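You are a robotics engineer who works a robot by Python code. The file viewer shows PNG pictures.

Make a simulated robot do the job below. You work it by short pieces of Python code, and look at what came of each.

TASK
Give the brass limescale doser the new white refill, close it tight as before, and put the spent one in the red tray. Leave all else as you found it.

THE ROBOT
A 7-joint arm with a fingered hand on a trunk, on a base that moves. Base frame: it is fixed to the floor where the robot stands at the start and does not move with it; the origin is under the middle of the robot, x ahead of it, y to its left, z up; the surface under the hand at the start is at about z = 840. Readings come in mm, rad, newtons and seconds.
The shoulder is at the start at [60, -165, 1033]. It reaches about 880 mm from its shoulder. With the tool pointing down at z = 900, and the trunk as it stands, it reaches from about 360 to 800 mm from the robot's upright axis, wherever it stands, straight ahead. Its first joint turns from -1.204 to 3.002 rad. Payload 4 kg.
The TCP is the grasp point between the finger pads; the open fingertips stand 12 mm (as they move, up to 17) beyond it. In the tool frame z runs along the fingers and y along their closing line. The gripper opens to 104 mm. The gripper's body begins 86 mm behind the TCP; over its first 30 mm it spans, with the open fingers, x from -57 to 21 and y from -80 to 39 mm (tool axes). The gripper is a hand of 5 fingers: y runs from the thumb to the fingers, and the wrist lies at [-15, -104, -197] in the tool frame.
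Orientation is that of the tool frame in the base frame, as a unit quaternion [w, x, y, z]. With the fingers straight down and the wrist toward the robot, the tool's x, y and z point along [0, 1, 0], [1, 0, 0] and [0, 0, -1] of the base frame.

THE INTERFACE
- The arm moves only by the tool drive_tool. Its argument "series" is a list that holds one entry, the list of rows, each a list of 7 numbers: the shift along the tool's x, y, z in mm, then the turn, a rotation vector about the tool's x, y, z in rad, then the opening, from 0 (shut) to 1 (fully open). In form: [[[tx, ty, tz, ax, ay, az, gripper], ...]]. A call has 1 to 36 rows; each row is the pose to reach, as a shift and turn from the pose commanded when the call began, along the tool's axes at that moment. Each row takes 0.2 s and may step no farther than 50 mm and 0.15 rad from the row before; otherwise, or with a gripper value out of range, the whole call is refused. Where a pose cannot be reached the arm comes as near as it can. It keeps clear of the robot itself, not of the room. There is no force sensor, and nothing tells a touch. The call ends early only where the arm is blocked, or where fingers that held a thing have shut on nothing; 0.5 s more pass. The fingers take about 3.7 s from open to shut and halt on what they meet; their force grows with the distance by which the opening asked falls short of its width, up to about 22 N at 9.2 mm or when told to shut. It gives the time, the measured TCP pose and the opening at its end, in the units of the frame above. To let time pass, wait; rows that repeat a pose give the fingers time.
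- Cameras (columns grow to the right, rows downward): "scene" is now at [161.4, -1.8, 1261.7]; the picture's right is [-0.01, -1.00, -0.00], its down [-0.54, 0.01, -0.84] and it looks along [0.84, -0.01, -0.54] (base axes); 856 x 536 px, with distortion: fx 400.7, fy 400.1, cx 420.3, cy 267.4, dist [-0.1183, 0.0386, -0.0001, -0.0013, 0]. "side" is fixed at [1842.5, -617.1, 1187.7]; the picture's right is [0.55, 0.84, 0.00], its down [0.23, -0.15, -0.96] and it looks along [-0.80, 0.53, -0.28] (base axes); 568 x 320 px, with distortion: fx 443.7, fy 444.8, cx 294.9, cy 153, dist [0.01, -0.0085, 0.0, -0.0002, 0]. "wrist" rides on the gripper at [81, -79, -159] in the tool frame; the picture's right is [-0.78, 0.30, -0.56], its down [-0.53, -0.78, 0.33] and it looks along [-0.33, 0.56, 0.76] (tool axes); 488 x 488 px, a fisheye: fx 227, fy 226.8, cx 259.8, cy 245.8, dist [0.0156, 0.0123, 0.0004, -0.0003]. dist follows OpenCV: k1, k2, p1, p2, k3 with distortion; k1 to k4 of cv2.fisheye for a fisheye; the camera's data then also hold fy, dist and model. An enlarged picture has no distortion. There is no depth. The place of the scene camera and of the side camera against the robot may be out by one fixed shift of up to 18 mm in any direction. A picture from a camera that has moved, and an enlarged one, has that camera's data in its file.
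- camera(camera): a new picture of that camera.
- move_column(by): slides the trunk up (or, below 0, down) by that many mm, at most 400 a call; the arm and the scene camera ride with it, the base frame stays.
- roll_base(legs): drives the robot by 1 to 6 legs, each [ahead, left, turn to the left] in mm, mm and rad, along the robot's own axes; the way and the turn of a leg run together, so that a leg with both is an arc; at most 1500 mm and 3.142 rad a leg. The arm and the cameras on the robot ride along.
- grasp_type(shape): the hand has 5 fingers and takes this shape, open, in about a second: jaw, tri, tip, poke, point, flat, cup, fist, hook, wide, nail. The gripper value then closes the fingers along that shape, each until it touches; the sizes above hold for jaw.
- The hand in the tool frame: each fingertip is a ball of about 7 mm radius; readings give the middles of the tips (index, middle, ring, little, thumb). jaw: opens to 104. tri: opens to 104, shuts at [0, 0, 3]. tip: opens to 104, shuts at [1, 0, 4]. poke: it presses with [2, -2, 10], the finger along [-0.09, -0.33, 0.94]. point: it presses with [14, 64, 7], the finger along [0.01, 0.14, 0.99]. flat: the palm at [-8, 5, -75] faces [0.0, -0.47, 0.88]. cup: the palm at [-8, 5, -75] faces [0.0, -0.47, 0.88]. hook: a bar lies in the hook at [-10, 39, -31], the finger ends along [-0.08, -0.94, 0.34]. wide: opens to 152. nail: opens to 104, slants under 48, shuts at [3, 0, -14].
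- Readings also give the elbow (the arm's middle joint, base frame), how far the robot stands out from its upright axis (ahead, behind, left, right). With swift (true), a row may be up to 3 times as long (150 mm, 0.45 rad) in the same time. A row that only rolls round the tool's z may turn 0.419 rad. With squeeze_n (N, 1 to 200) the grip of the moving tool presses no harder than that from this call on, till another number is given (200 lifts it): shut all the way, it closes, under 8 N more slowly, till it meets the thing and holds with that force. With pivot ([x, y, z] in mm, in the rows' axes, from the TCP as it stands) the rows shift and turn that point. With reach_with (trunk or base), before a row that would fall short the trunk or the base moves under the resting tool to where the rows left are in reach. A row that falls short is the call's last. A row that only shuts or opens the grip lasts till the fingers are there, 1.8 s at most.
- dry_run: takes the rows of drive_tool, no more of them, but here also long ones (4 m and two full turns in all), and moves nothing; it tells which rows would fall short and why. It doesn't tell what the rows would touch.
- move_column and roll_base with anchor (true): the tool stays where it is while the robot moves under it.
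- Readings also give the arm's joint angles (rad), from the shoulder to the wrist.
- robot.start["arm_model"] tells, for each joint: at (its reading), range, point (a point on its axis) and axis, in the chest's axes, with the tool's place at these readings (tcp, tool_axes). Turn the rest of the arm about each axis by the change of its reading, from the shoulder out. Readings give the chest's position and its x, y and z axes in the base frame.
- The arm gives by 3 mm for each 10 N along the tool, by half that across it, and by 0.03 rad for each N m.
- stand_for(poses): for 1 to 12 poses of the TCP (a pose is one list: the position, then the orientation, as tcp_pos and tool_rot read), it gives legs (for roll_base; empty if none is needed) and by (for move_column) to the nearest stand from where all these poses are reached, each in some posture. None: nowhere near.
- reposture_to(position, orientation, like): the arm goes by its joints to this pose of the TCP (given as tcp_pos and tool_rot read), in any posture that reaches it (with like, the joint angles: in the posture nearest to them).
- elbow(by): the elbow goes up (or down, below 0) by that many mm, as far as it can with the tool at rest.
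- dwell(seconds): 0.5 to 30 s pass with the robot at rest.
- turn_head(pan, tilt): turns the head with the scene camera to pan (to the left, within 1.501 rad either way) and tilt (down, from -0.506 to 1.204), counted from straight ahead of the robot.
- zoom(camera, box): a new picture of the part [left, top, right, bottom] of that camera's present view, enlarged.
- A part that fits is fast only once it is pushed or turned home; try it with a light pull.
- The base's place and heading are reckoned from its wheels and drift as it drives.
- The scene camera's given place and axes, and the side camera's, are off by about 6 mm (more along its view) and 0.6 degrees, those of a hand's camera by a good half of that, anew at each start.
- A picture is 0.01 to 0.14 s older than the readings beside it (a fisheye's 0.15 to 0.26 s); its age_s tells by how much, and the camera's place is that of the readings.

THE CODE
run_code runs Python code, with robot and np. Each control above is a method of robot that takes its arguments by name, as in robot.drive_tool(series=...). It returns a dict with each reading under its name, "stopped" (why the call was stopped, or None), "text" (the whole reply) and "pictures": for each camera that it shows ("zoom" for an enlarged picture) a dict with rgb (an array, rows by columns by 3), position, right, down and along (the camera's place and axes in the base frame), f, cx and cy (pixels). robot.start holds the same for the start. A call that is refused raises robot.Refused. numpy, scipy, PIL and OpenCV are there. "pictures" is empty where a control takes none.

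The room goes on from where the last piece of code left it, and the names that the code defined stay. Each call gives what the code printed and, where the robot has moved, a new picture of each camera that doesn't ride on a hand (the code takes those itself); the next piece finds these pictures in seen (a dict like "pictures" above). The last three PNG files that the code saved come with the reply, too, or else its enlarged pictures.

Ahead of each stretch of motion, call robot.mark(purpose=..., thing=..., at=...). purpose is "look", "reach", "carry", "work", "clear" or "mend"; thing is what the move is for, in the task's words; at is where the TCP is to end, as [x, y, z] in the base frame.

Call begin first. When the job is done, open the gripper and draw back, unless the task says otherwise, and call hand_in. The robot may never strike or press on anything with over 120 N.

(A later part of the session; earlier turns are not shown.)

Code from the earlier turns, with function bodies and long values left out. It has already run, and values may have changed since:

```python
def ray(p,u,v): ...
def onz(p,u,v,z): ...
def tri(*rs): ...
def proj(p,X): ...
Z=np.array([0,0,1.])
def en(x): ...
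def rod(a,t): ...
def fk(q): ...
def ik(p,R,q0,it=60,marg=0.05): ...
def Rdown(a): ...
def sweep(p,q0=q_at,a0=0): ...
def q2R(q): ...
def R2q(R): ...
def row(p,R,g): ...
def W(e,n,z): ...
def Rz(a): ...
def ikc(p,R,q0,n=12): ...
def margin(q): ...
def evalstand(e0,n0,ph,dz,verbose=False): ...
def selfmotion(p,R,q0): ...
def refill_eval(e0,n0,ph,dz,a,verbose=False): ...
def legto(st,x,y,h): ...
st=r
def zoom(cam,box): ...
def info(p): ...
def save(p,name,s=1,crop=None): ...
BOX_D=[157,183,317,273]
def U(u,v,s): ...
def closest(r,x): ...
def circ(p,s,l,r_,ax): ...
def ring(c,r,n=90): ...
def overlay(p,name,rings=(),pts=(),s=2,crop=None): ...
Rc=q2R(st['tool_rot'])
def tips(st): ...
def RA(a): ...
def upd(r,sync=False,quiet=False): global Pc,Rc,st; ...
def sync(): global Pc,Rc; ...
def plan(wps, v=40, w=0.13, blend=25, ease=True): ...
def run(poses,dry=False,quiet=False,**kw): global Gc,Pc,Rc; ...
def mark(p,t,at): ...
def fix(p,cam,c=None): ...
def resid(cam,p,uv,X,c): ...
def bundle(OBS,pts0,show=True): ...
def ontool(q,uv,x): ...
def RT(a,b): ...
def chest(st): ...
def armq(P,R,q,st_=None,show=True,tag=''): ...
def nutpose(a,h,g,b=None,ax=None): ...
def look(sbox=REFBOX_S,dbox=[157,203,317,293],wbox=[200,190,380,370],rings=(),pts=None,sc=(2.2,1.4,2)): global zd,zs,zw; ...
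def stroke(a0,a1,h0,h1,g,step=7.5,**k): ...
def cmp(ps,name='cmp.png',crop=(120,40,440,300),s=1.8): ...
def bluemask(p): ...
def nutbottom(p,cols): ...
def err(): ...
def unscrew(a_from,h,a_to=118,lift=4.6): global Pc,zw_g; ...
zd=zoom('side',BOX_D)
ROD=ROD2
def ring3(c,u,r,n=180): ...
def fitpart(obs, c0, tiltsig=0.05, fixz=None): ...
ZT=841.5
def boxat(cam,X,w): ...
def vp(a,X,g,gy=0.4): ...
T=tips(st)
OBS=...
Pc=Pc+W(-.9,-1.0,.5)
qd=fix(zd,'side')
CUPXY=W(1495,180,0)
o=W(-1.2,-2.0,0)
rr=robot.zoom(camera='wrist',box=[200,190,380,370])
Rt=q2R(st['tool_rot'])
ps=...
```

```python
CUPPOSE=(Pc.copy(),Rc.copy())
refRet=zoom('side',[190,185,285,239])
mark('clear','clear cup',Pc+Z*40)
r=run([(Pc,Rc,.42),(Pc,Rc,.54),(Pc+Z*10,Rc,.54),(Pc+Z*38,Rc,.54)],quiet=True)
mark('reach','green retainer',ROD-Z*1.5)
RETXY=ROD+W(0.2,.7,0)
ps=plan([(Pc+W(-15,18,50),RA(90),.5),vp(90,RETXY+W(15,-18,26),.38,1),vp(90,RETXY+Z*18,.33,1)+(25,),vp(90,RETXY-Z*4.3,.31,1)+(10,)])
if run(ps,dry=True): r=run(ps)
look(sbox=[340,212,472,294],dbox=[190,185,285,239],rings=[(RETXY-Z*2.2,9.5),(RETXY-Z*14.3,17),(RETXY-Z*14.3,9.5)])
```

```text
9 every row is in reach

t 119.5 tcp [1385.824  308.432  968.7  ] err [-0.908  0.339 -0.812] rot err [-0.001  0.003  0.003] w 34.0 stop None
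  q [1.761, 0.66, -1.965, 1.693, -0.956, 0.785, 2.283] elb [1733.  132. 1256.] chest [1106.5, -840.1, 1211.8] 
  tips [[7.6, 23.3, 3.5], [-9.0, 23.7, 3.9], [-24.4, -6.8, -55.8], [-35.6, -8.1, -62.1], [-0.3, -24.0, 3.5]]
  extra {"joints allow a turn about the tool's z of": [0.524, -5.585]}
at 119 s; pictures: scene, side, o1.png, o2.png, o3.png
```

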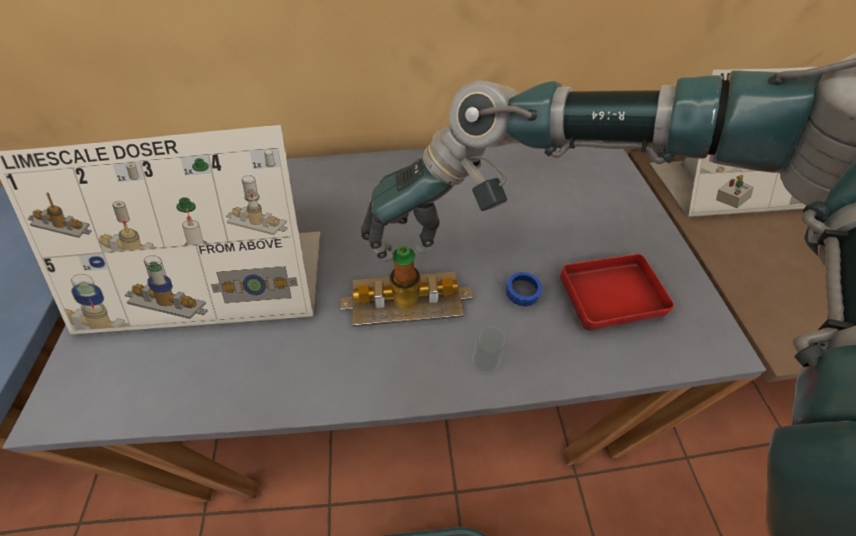

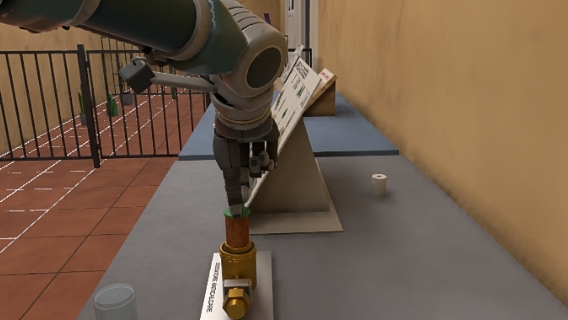

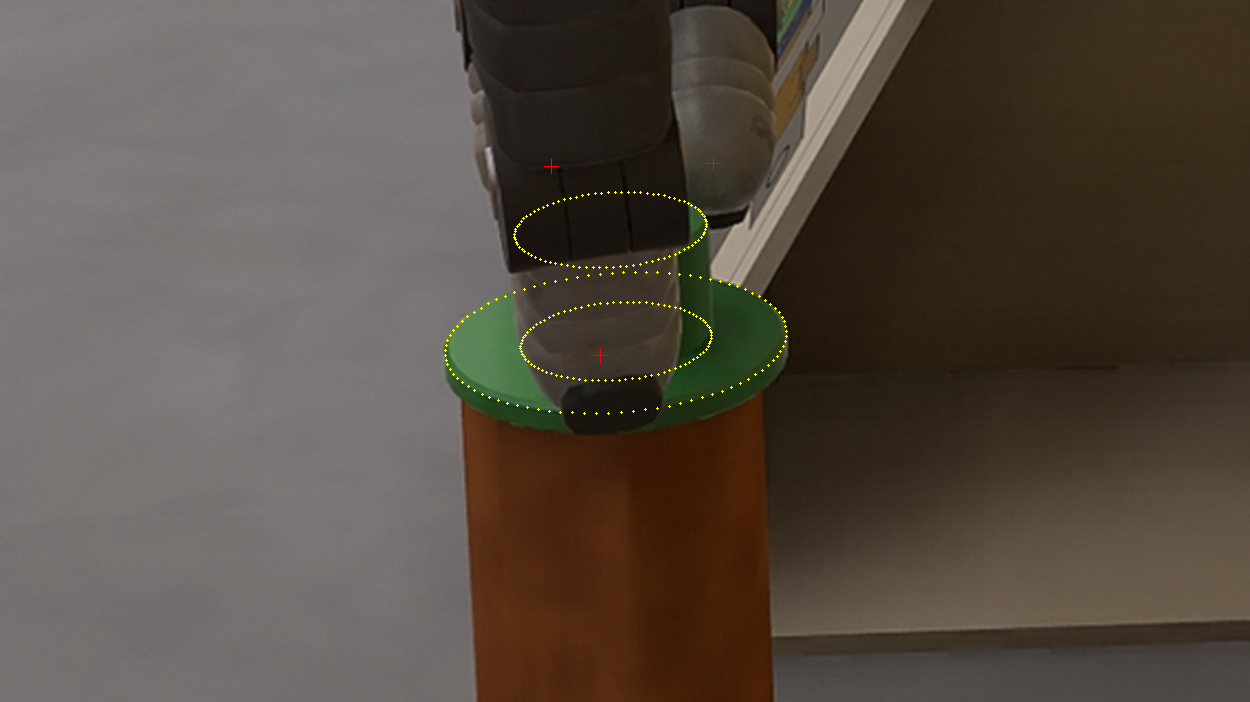

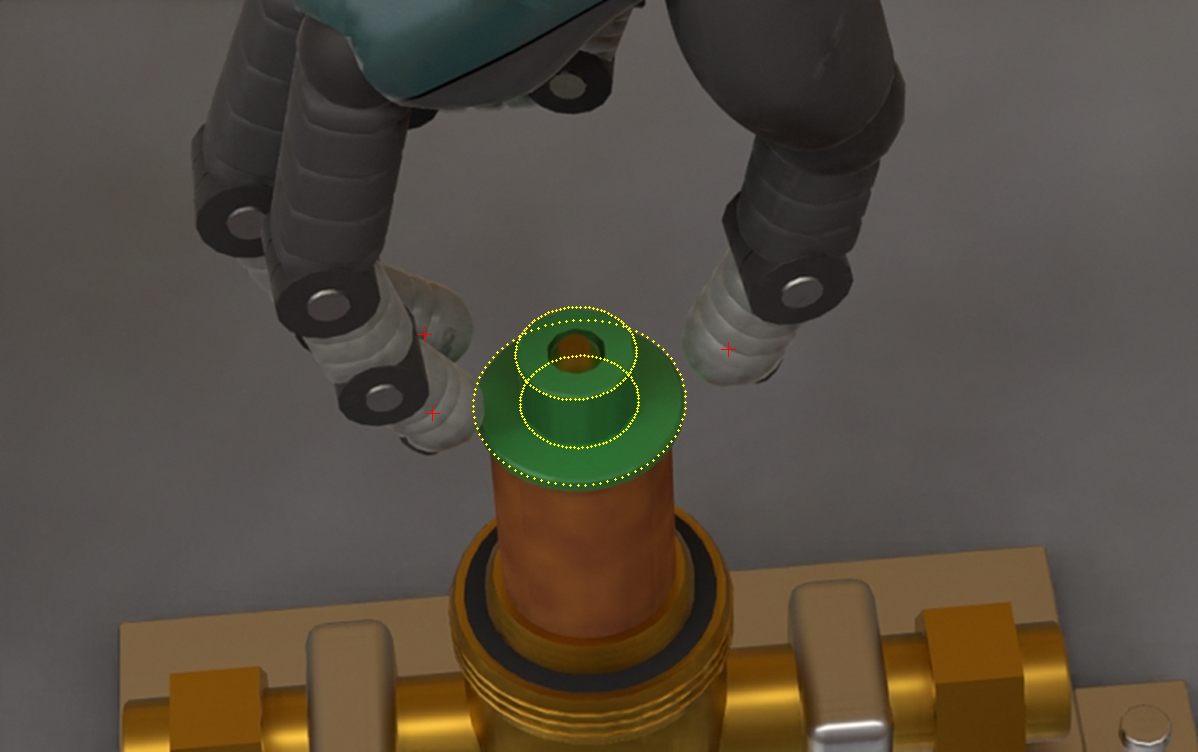

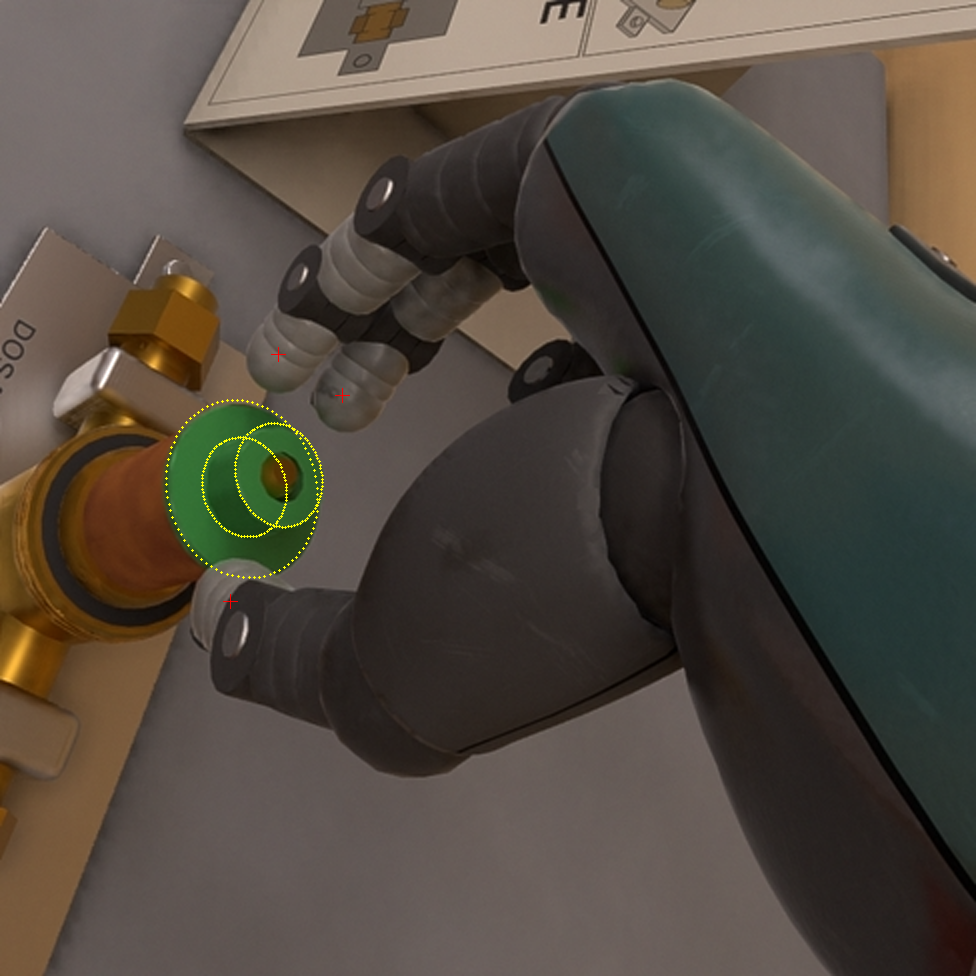

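```python
qd,qs=fix(zd,'side'),fix(zs,'scene')
for n,a,b in [('middle',(708,148),(429,322)),('thumb',(598,338),(733,336))]:
    x,e=tri(ray(qd,*U(*a,2.2)),ray(qs,*U(*b,1.4)));print(n,en(x-RETXY),e)
print('index',en(onz(qs,*U(440,405,1.4),x[2])-RETXY))
print([en(t-RETXY) for t in tips(st)[[0,1,4]]])
```

```text
middle [-22.551   8.903  -2.818] [0.37, 0.37]
thumb [25.09   0.569 -2.531] [0.29, 0.29]
index [-21.791  -8.011  -2.531]
[array([-23.194,  -7.637,  -4.842]), array([-23.647,   8.961,  -5.253]), array([24.081,  0.412, -4.977])]
at 119 s; pictures: none, as the robot has not moved
```

```python
RETT=W(1375,185,0)
mark('carry','green retainer',RETT+Z*857)
g0=RETXY+W(-.3,-.3,-6.0)
r=run([vp(90,g0,.27,1),vp(90,g0,0,1)]+[vp(90,g0+W(0,-.5,d),0,1) for d in (2,6,12,19,26,31)],squeeze_n=10)
look(sbox=[340,202,472,284],dbox=[177,160,297,228],rings=[(RETXY+Z*28.8,9.5),(RETXY+Z*16.7,17)])
```

```text
t 122.4 tcp [1386.852  306.372  999.4  ] err [ 0.419 -0.921  0.588] rot err [-0.001  0.003  0.003] w 11.6 stop None
  q [1.812, 0.67, -1.944, 1.709, -0.935, 0.829, 2.311] elb [1735.  129. 1270.] chest [1106.5, -840.2, 1211.8] 
  tips [[8.6, 13.3, 3.6], [-8.7, 11.0, 4.8], [-24.8, -4.9, -64.8], [-37.1, -4.9, -70.9], [-0.3, -14.2, 3.4]]
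  extra {"joints allow a turn about the tool's z of": [0.524, -5.585]}
at 122 s; pictures: scene, side, o1.png, o2.png, o3.png
```

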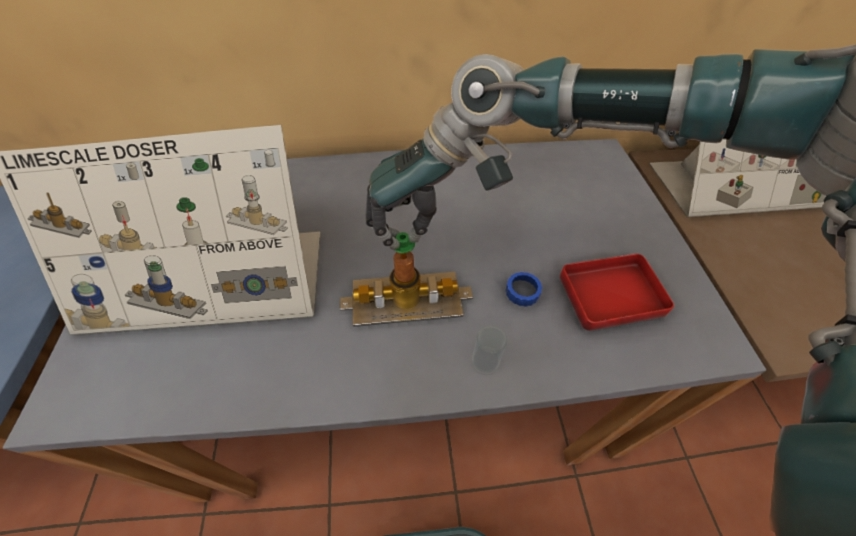

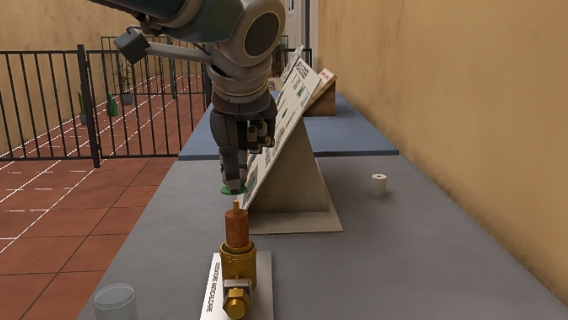

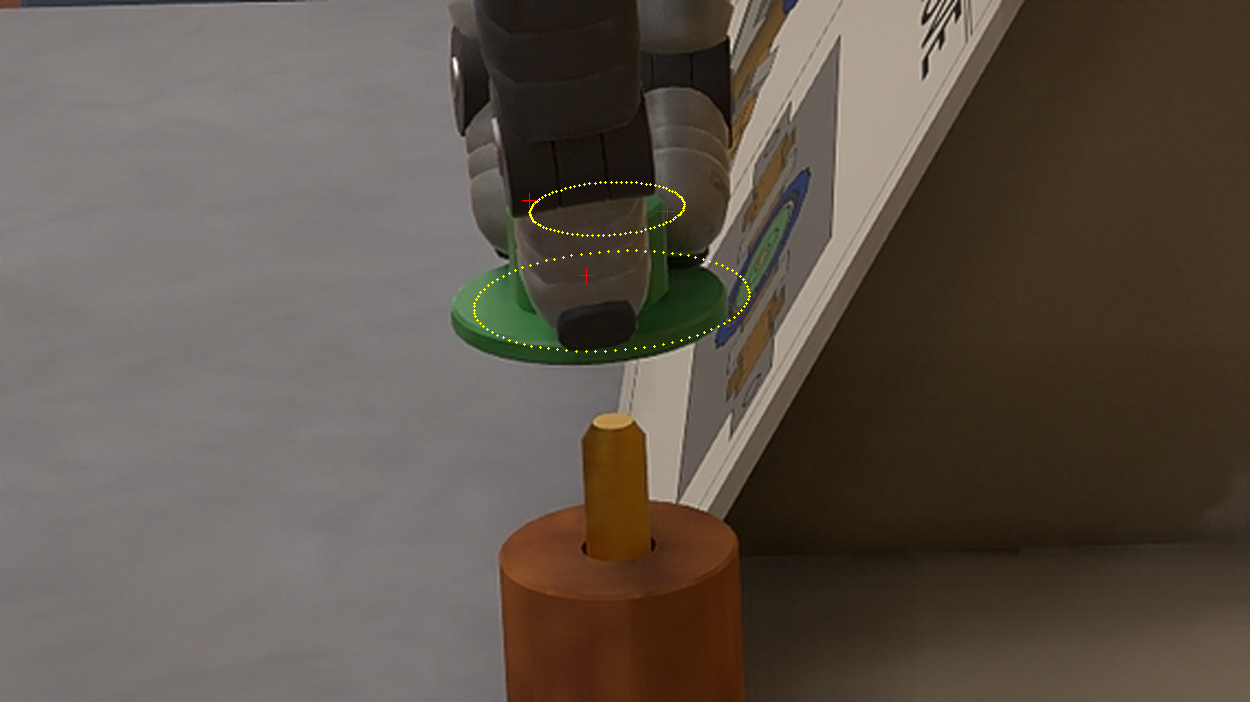

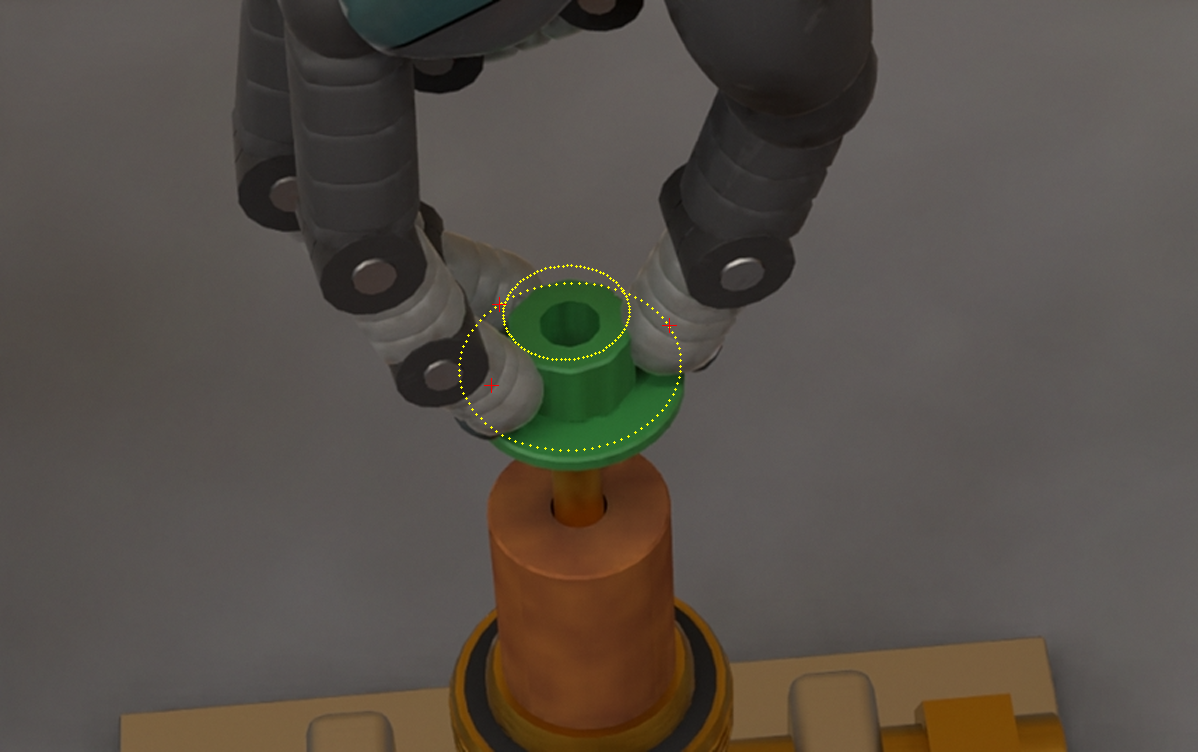

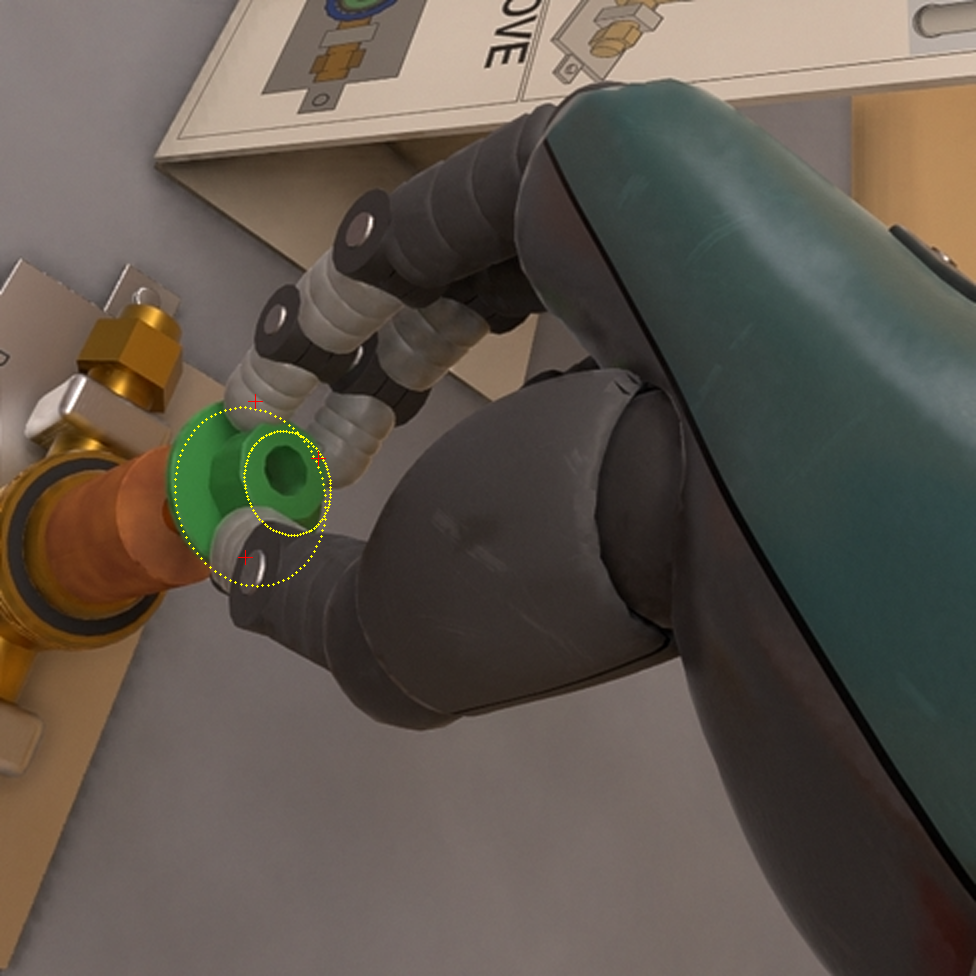

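```python
zw_ret=zw;zd_ret=zd;zs_ret=zs
ps=plan([(Pc+W(-2,-45,0),RA(90),0),(RETT+W(2,12,930),RA(90),0),(RETT+Z*875,RA(90),0,28),(RETT+Z*856.5,RA(90),0,8)])
if run(ps,dry=True): r=run(ps)
look(sbox=boxat('scene',Pc,132),dbox=boxat('side',Pc,95),rings=[(RETT+W(0,-1.5,ZT),17)])
```

```text
9 every row is in reach

t 124.5 tcp [1376.266  185.826  856.7  ] err [1.266 0.826 0.2  ] rot err [-0.001  0.003  0.003] w 11.6 stop None
  q [1.728, 0.641, -2.297, 2.04, -1.45, 0.33, 2.712] elb [1731.  139. 1241.] chest [1106.5, -839.7, 1212.3] 
  tips [[8.6, 13.3, 3.6], [-8.7, 11.0, 4.8], [-24.8, -4.9, -64.8], [-37.1, -4.9, -70.9], [-0.3, -14.2, 3.4]]
  extra {"joints allow a turn about the tool's z of": [0.0, -5.934]}
at 125 s; pictures: scene, side, o1.png, o2.png, o3.png
```

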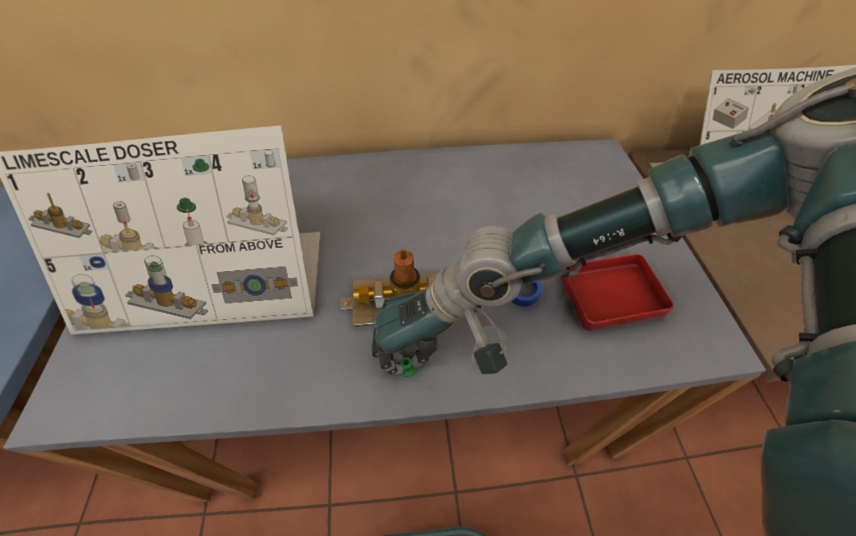

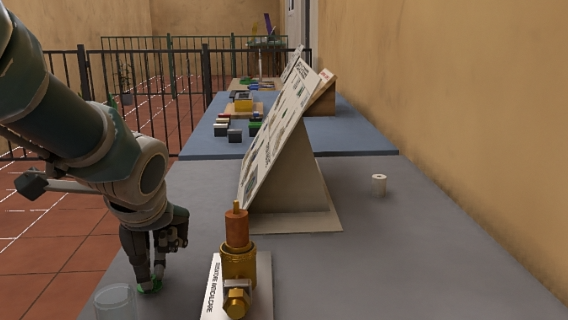

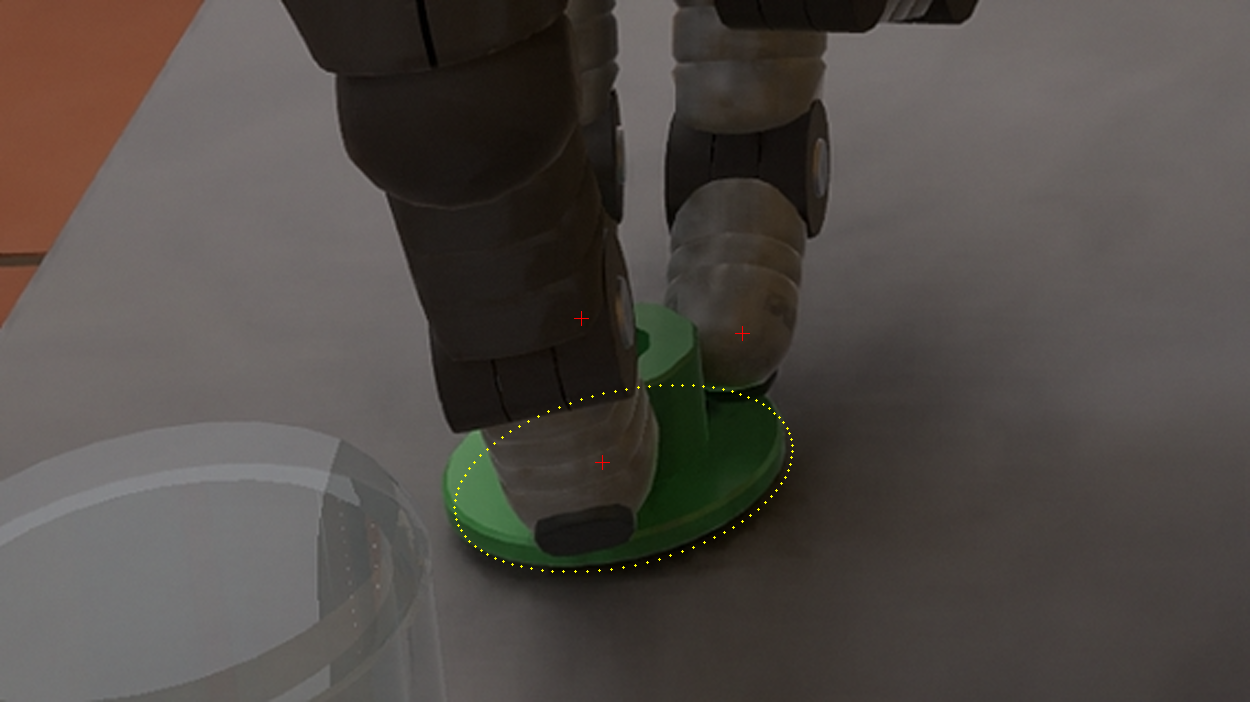

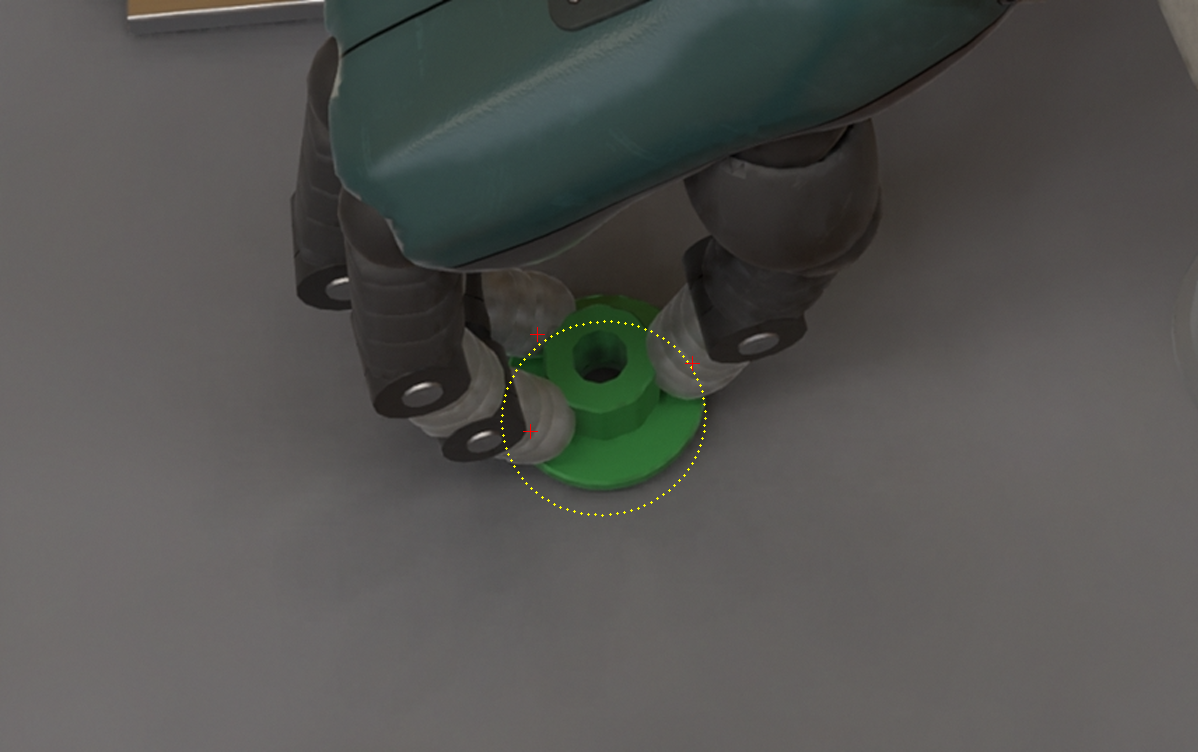

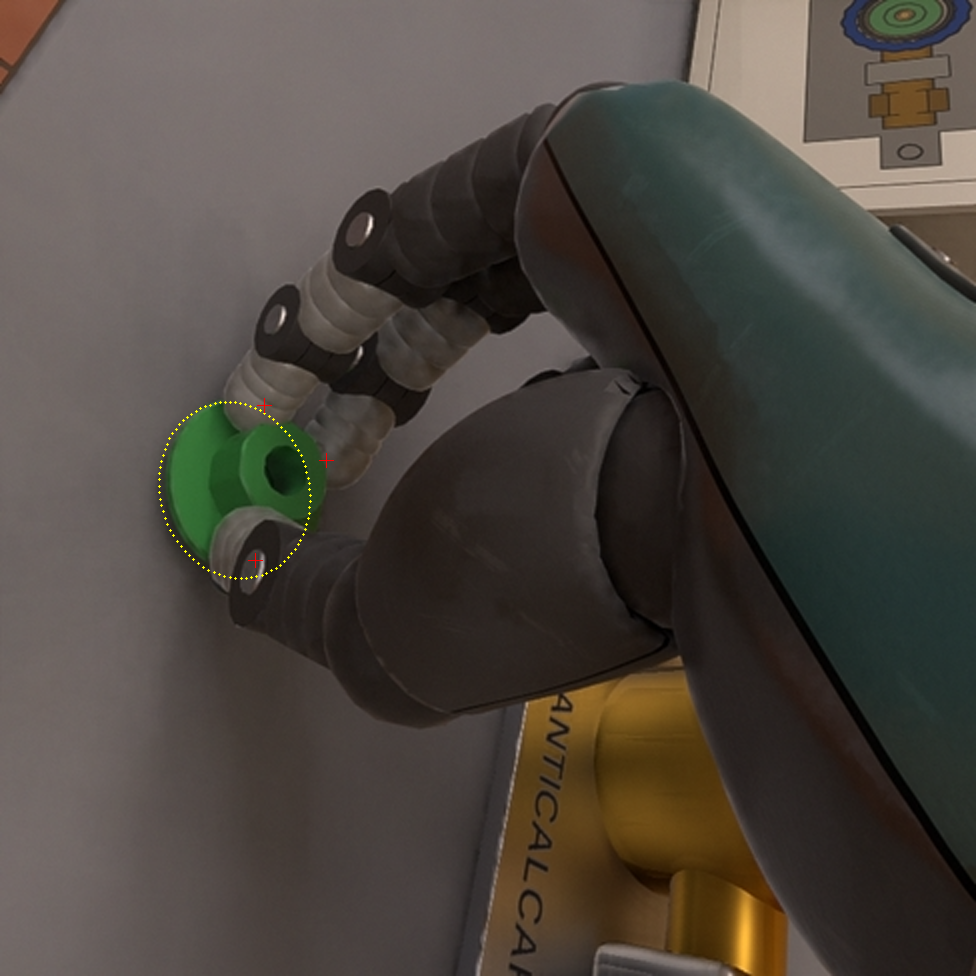

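```python
P1=Pc-Z*1.9;RETPOSE=(P1.copy(),Rc.copy())
refOld=zoom('side',BOX_D)
r=run([(P1,Rc,0),(P1,Rc,.28)])
zw_retT=zoom('wrist',[200,190,380,370]);zd_retT=zoom('side',boxat('side',P1+Z*1.9,95));save(zd_retT,'ret.png',2.2)
mark('reach','spent refill',ROD-Z*27)
ps=plan([(P1+Z*25,Rc,.28,18),(P1+W(2,15,90),Rc,.34),vp(90,ROD+W(-2,-45,24),.42,.6),vp(90,ROD+W(0,-.7,18),.45,.6)+(30,),vp(90,ROD+W(-.3,-.7,-32),.45,.6)+(16,)])
if run(ps,dry=True): r=run(ps)
look(sbox=[340,222,472,304],dbox=BOX_D,wbox=None,rings=[(ROD-Z*17.3,15)])
```

```text
t 126.4 tcp [1375.413  186.954  856.   ] err [0.413 1.954 1.4  ] rot err [-0.001  0.003  0.003] w 27.6 stop None
  q [1.724, 0.641, -2.297, 2.037, -1.45, 0.328, 2.71] elb [1728.  137. 1241.] chest [1106.5, -839.8, 1212.3] 
  tips [[8.7, 21.5, 3.8], [-9.5, 21.8, 4.2], [-25.0, -6.8, -55.9], [-36.7, -8.4, -61.9], [-0.6, -22.6, 3.2]]
  extra {"joints allow a turn about the tool's z of": [0.0, -6.109]}
11 every row is in reach

t 129.1 tcp [1386.19   305.091  941.4  ] err [ 0.357 -1.603 -0.412] rot err [-0.001  0.003  0.003] w 44.4 stop None
  q [1.709, 0.654, -1.979, 1.689, -0.988, 0.74, 2.269] elb [1730.  135. 1243.] chest [1106.8, -839.5, 1212.3] 
  tips [[7.8, 30.0, 3.7], [-7.8, 30.2, 4.0], [-25.0, -6.8, -55.9], [-36.7, -8.4, -61.9], [0.3, -31.4, 2.7]]
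  extra {"joints allow a turn about the tool's z of": [0.524, -5.585]}
at 129 s; pictures: scene, side, ret.png, o1.png, o2.png
```

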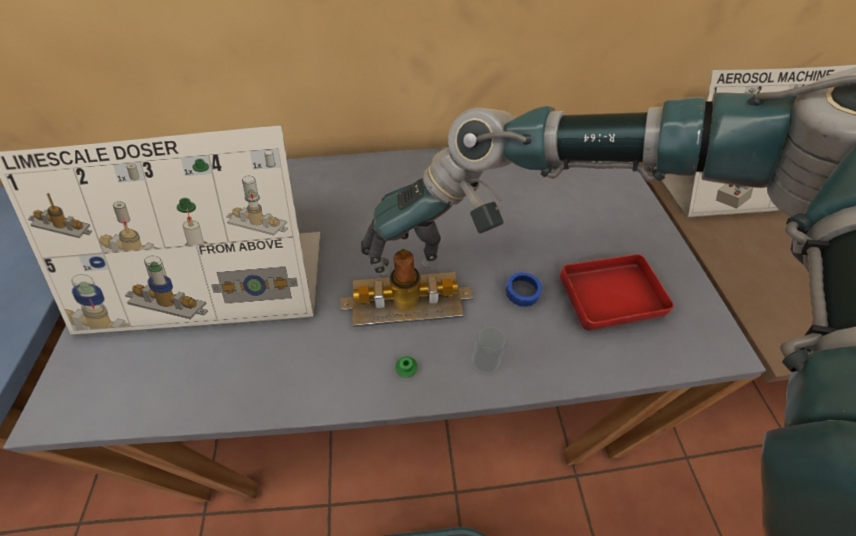

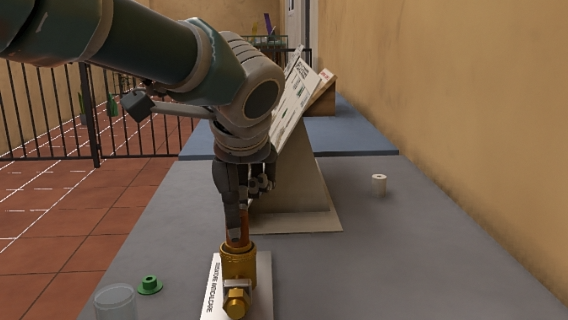

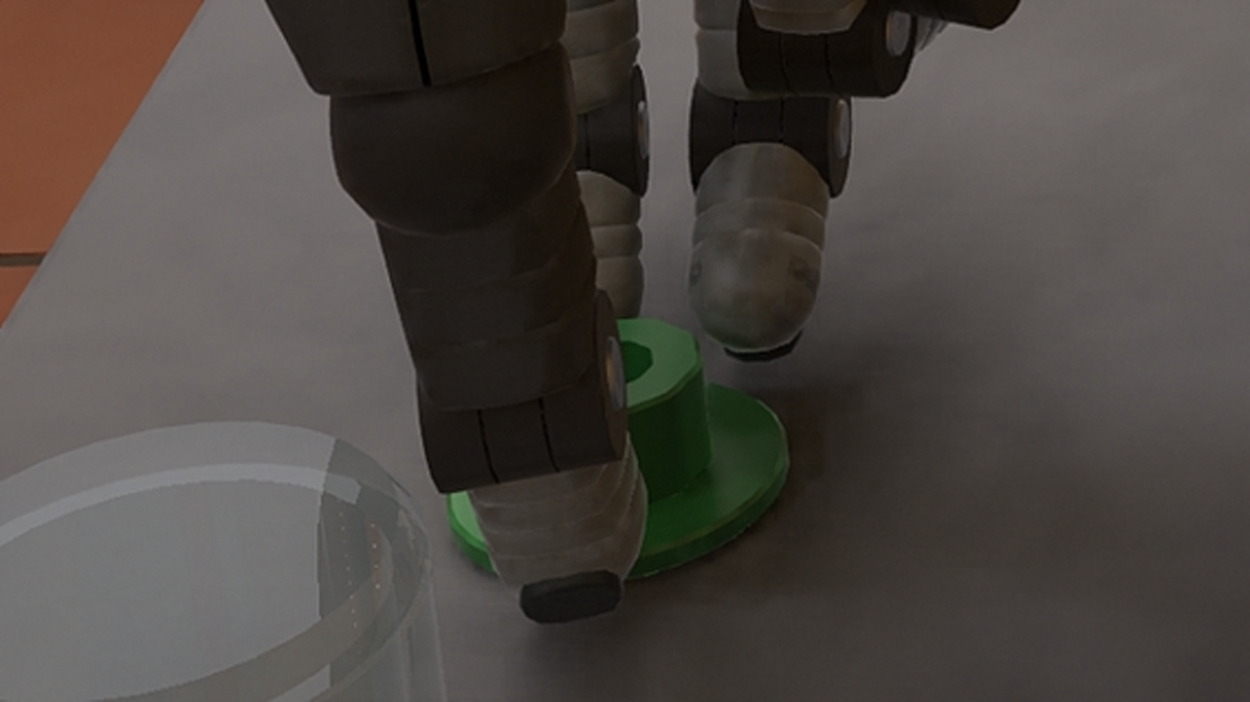

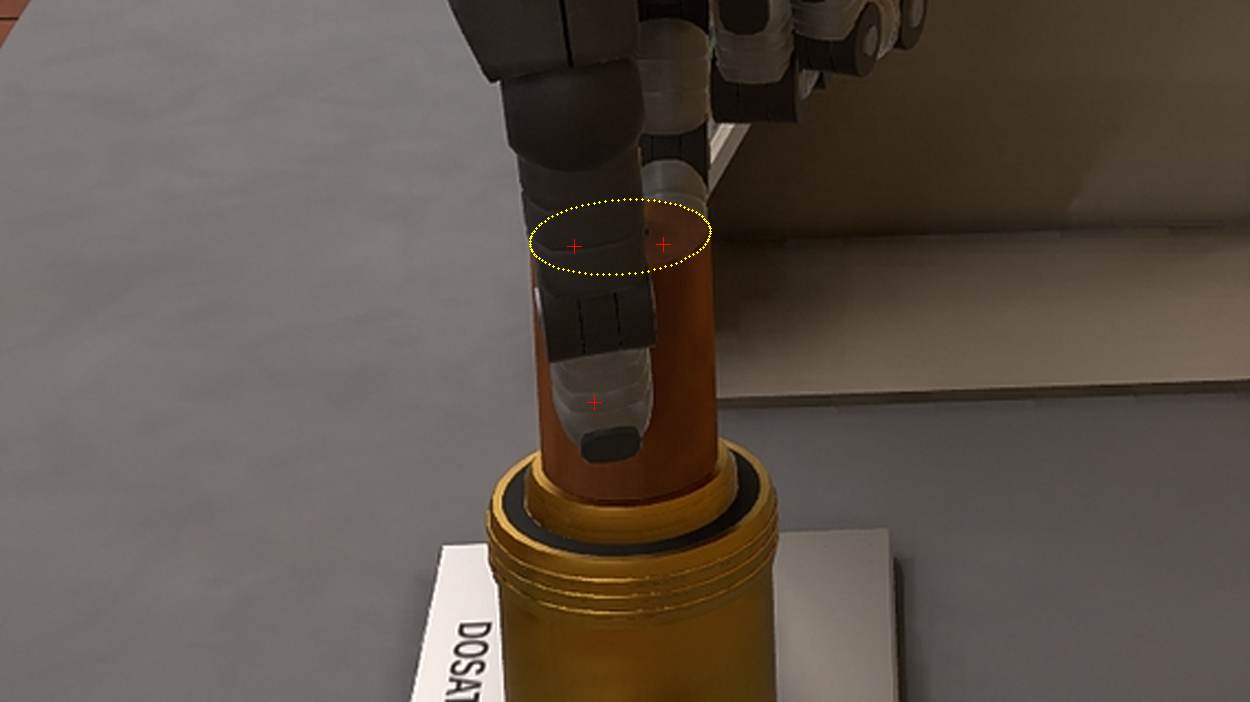

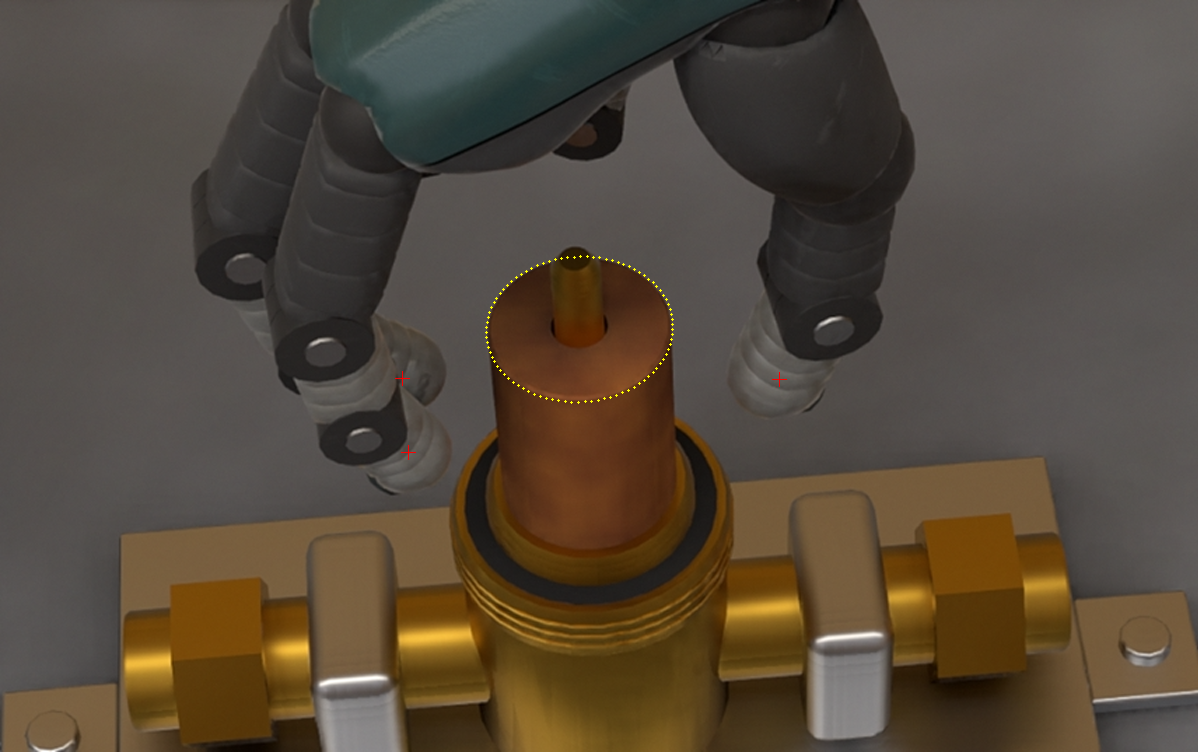

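```python
SPT=W(1615,180,0)
mark('carry','spent refill',SPT+Z*872)
g0=ROD+W(-.3,-.5,-32)
r=run([vp(90,g0,.36,.6),vp(90,g0,0,.6)]+[vp(90,g0+Z*d,0,.6) for d in (3,9,18,28,38,48,58,67,73)],squeeze_n=12)
look(sbox=[340,192,472,284],dbox=[167,150,307,238],rings=[(ROD+Z*(73-17.3),15),(ROD+Z*13,15)])
```

```text
t 132.6 tcp [1386.659  307.751 1012.9  ] err [ 0.826  0.858 -1.912] rot err [-0.001  0.003  0.003] w 22.2 stop None
  q [1.829, 0.674, -1.925, 1.709, -0.93, 0.855, 2.325] elb [1738.  124. 1275.] chest [1106.7, -839.6, 1212.3] 
  tips [[9.4, 17.1, 3.6], [-9.3, 17.9, 4.1], [-25.9, -4.1, -65.2], [-36.9, -4.7, -70.6], [0.0, -19.9, 2.7]]
  extra {"joints allow a turn about the tool's z of": [0.524, -5.585]}
at 133 s; pictures: scene, side, o1.png, o2.png, o3.png
```

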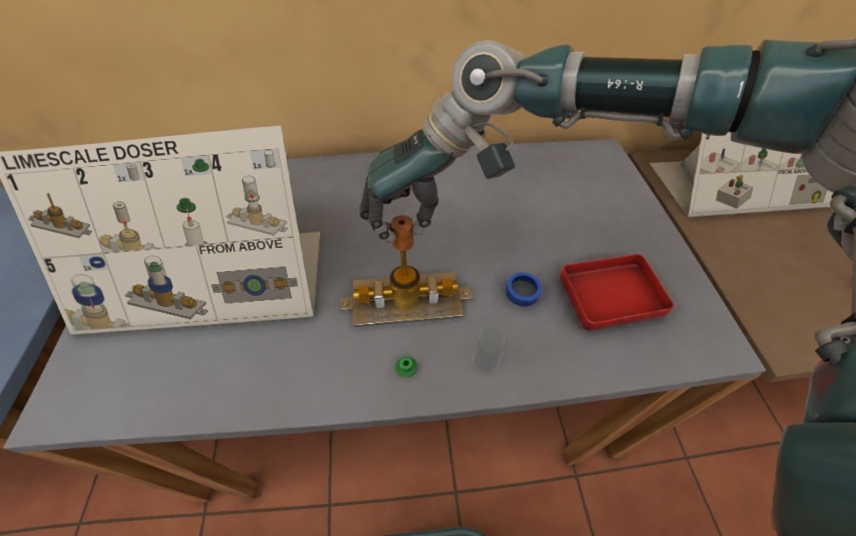

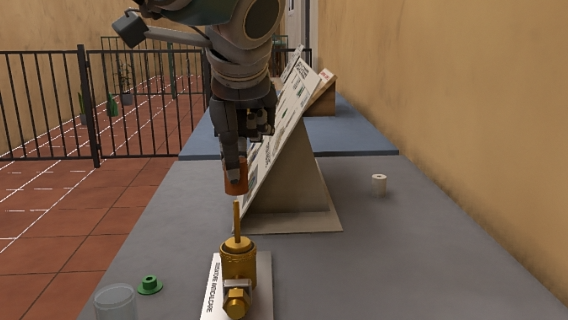

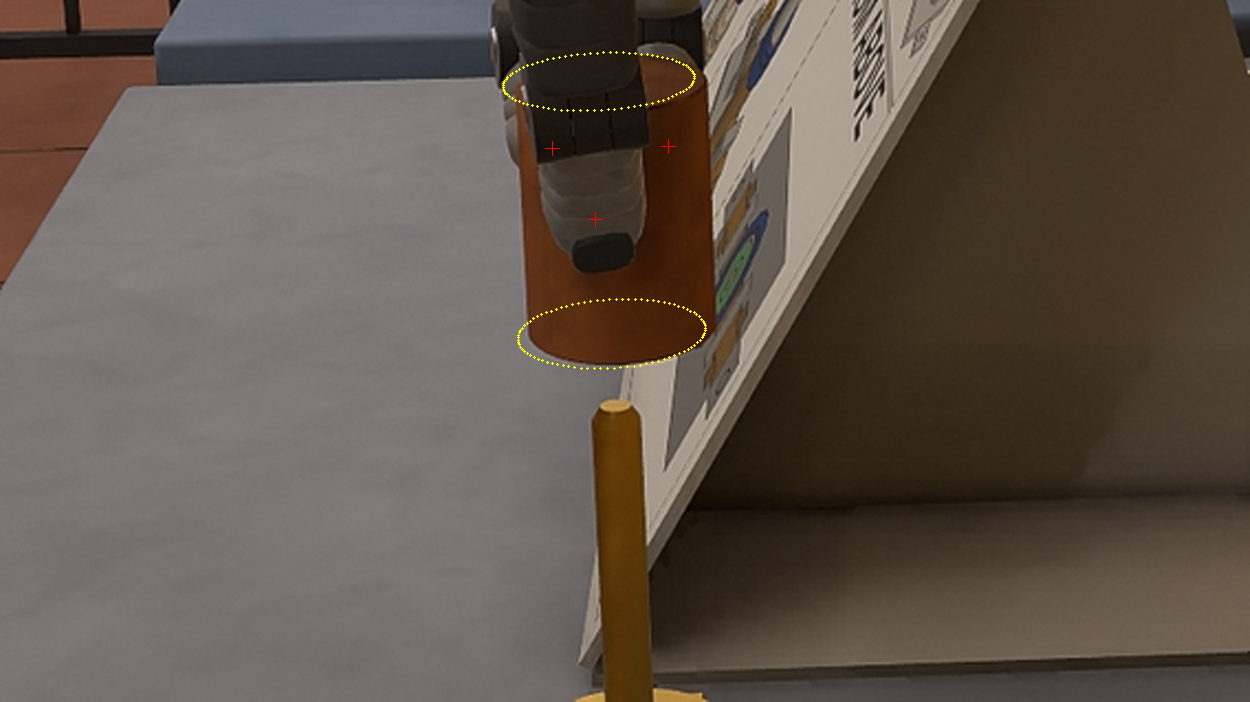

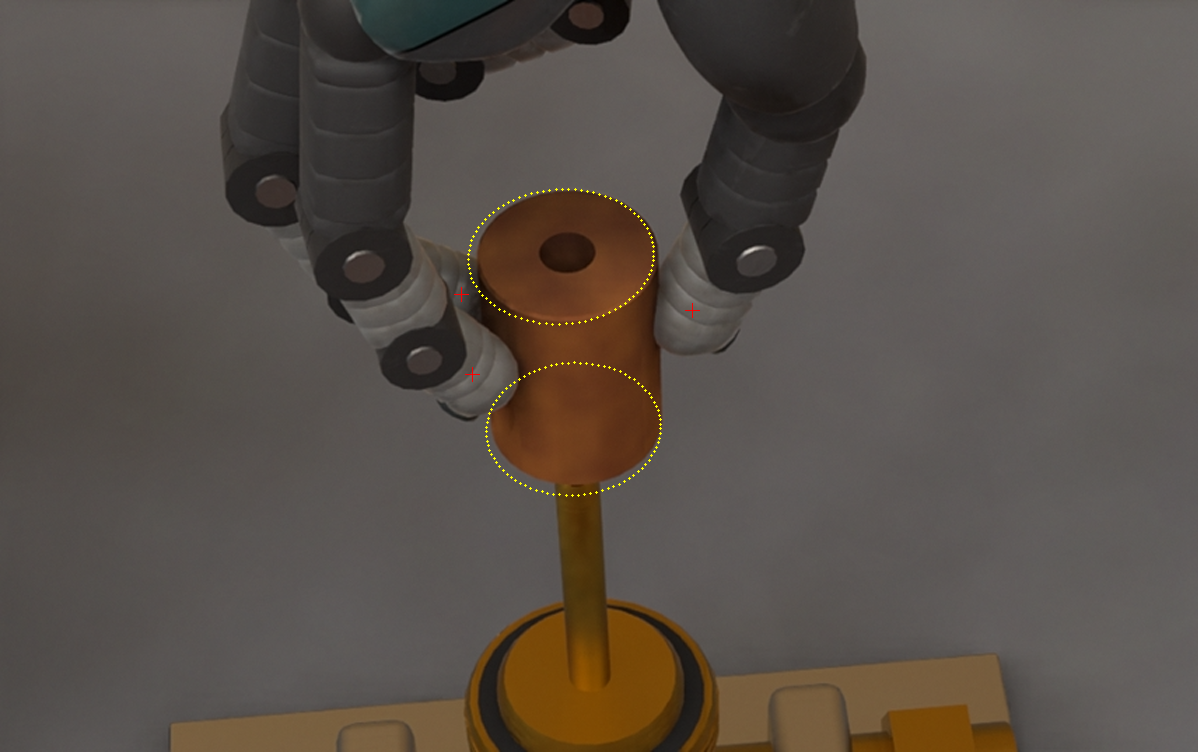

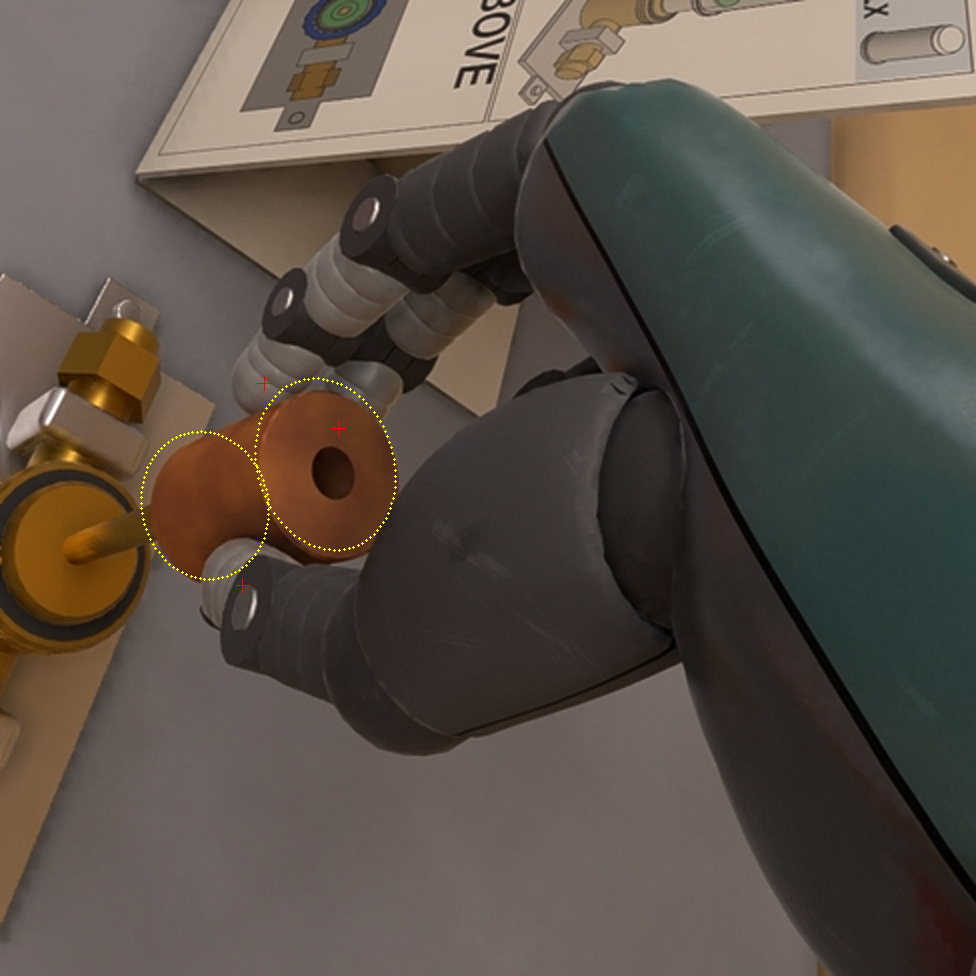

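```python
zw_sp=zw;zd_sp=zd;zs_sp=zs;SPHOVER=(Pc.copy(),Rc.copy())
ps=plan([(W(1450,272,1014),RA(90),0),(W(1590,192,975),RA(90),0),(SPT+Z*925,RA(90),0,32),(SPT+Z*888,RA(90),0,25),(SPT+Z*871.2,RA(90),0,8)])
if run(ps,dry=True): r=run(ps)
look(sbox=boxat('scene',Pc-Z*10,132),dbox=None,rings=[(SPT+W(.7,2,ZT),15)])
```

```text
13 every row is in reach

t 135.6 tcp [1615.722  179.984  870.4  ] err [ 0.722 -0.016 -0.8  ] rot err [-0.001  0.003  0.003] w 24.3 stop None
  q [1.672, 1.344, -2.145, 1.932, -1.016, 0.852, 1.772] elb [1866.  -51. 1211.] chest [1107.0, -841.7, 1213.5] 
  tips [[9.4, 17.1, 3.6], [-8.3, 19.7, 3.8], [-25.9, -4.1, -65.2], [-36.9, -4.7, -70.6], [0.0, -19.9, 2.7]]
  extra {"joints allow a turn about the tool's z of": [0.698, -5.236]}
at 136 s; pictures: scene, side, o2.png, o3.png
```

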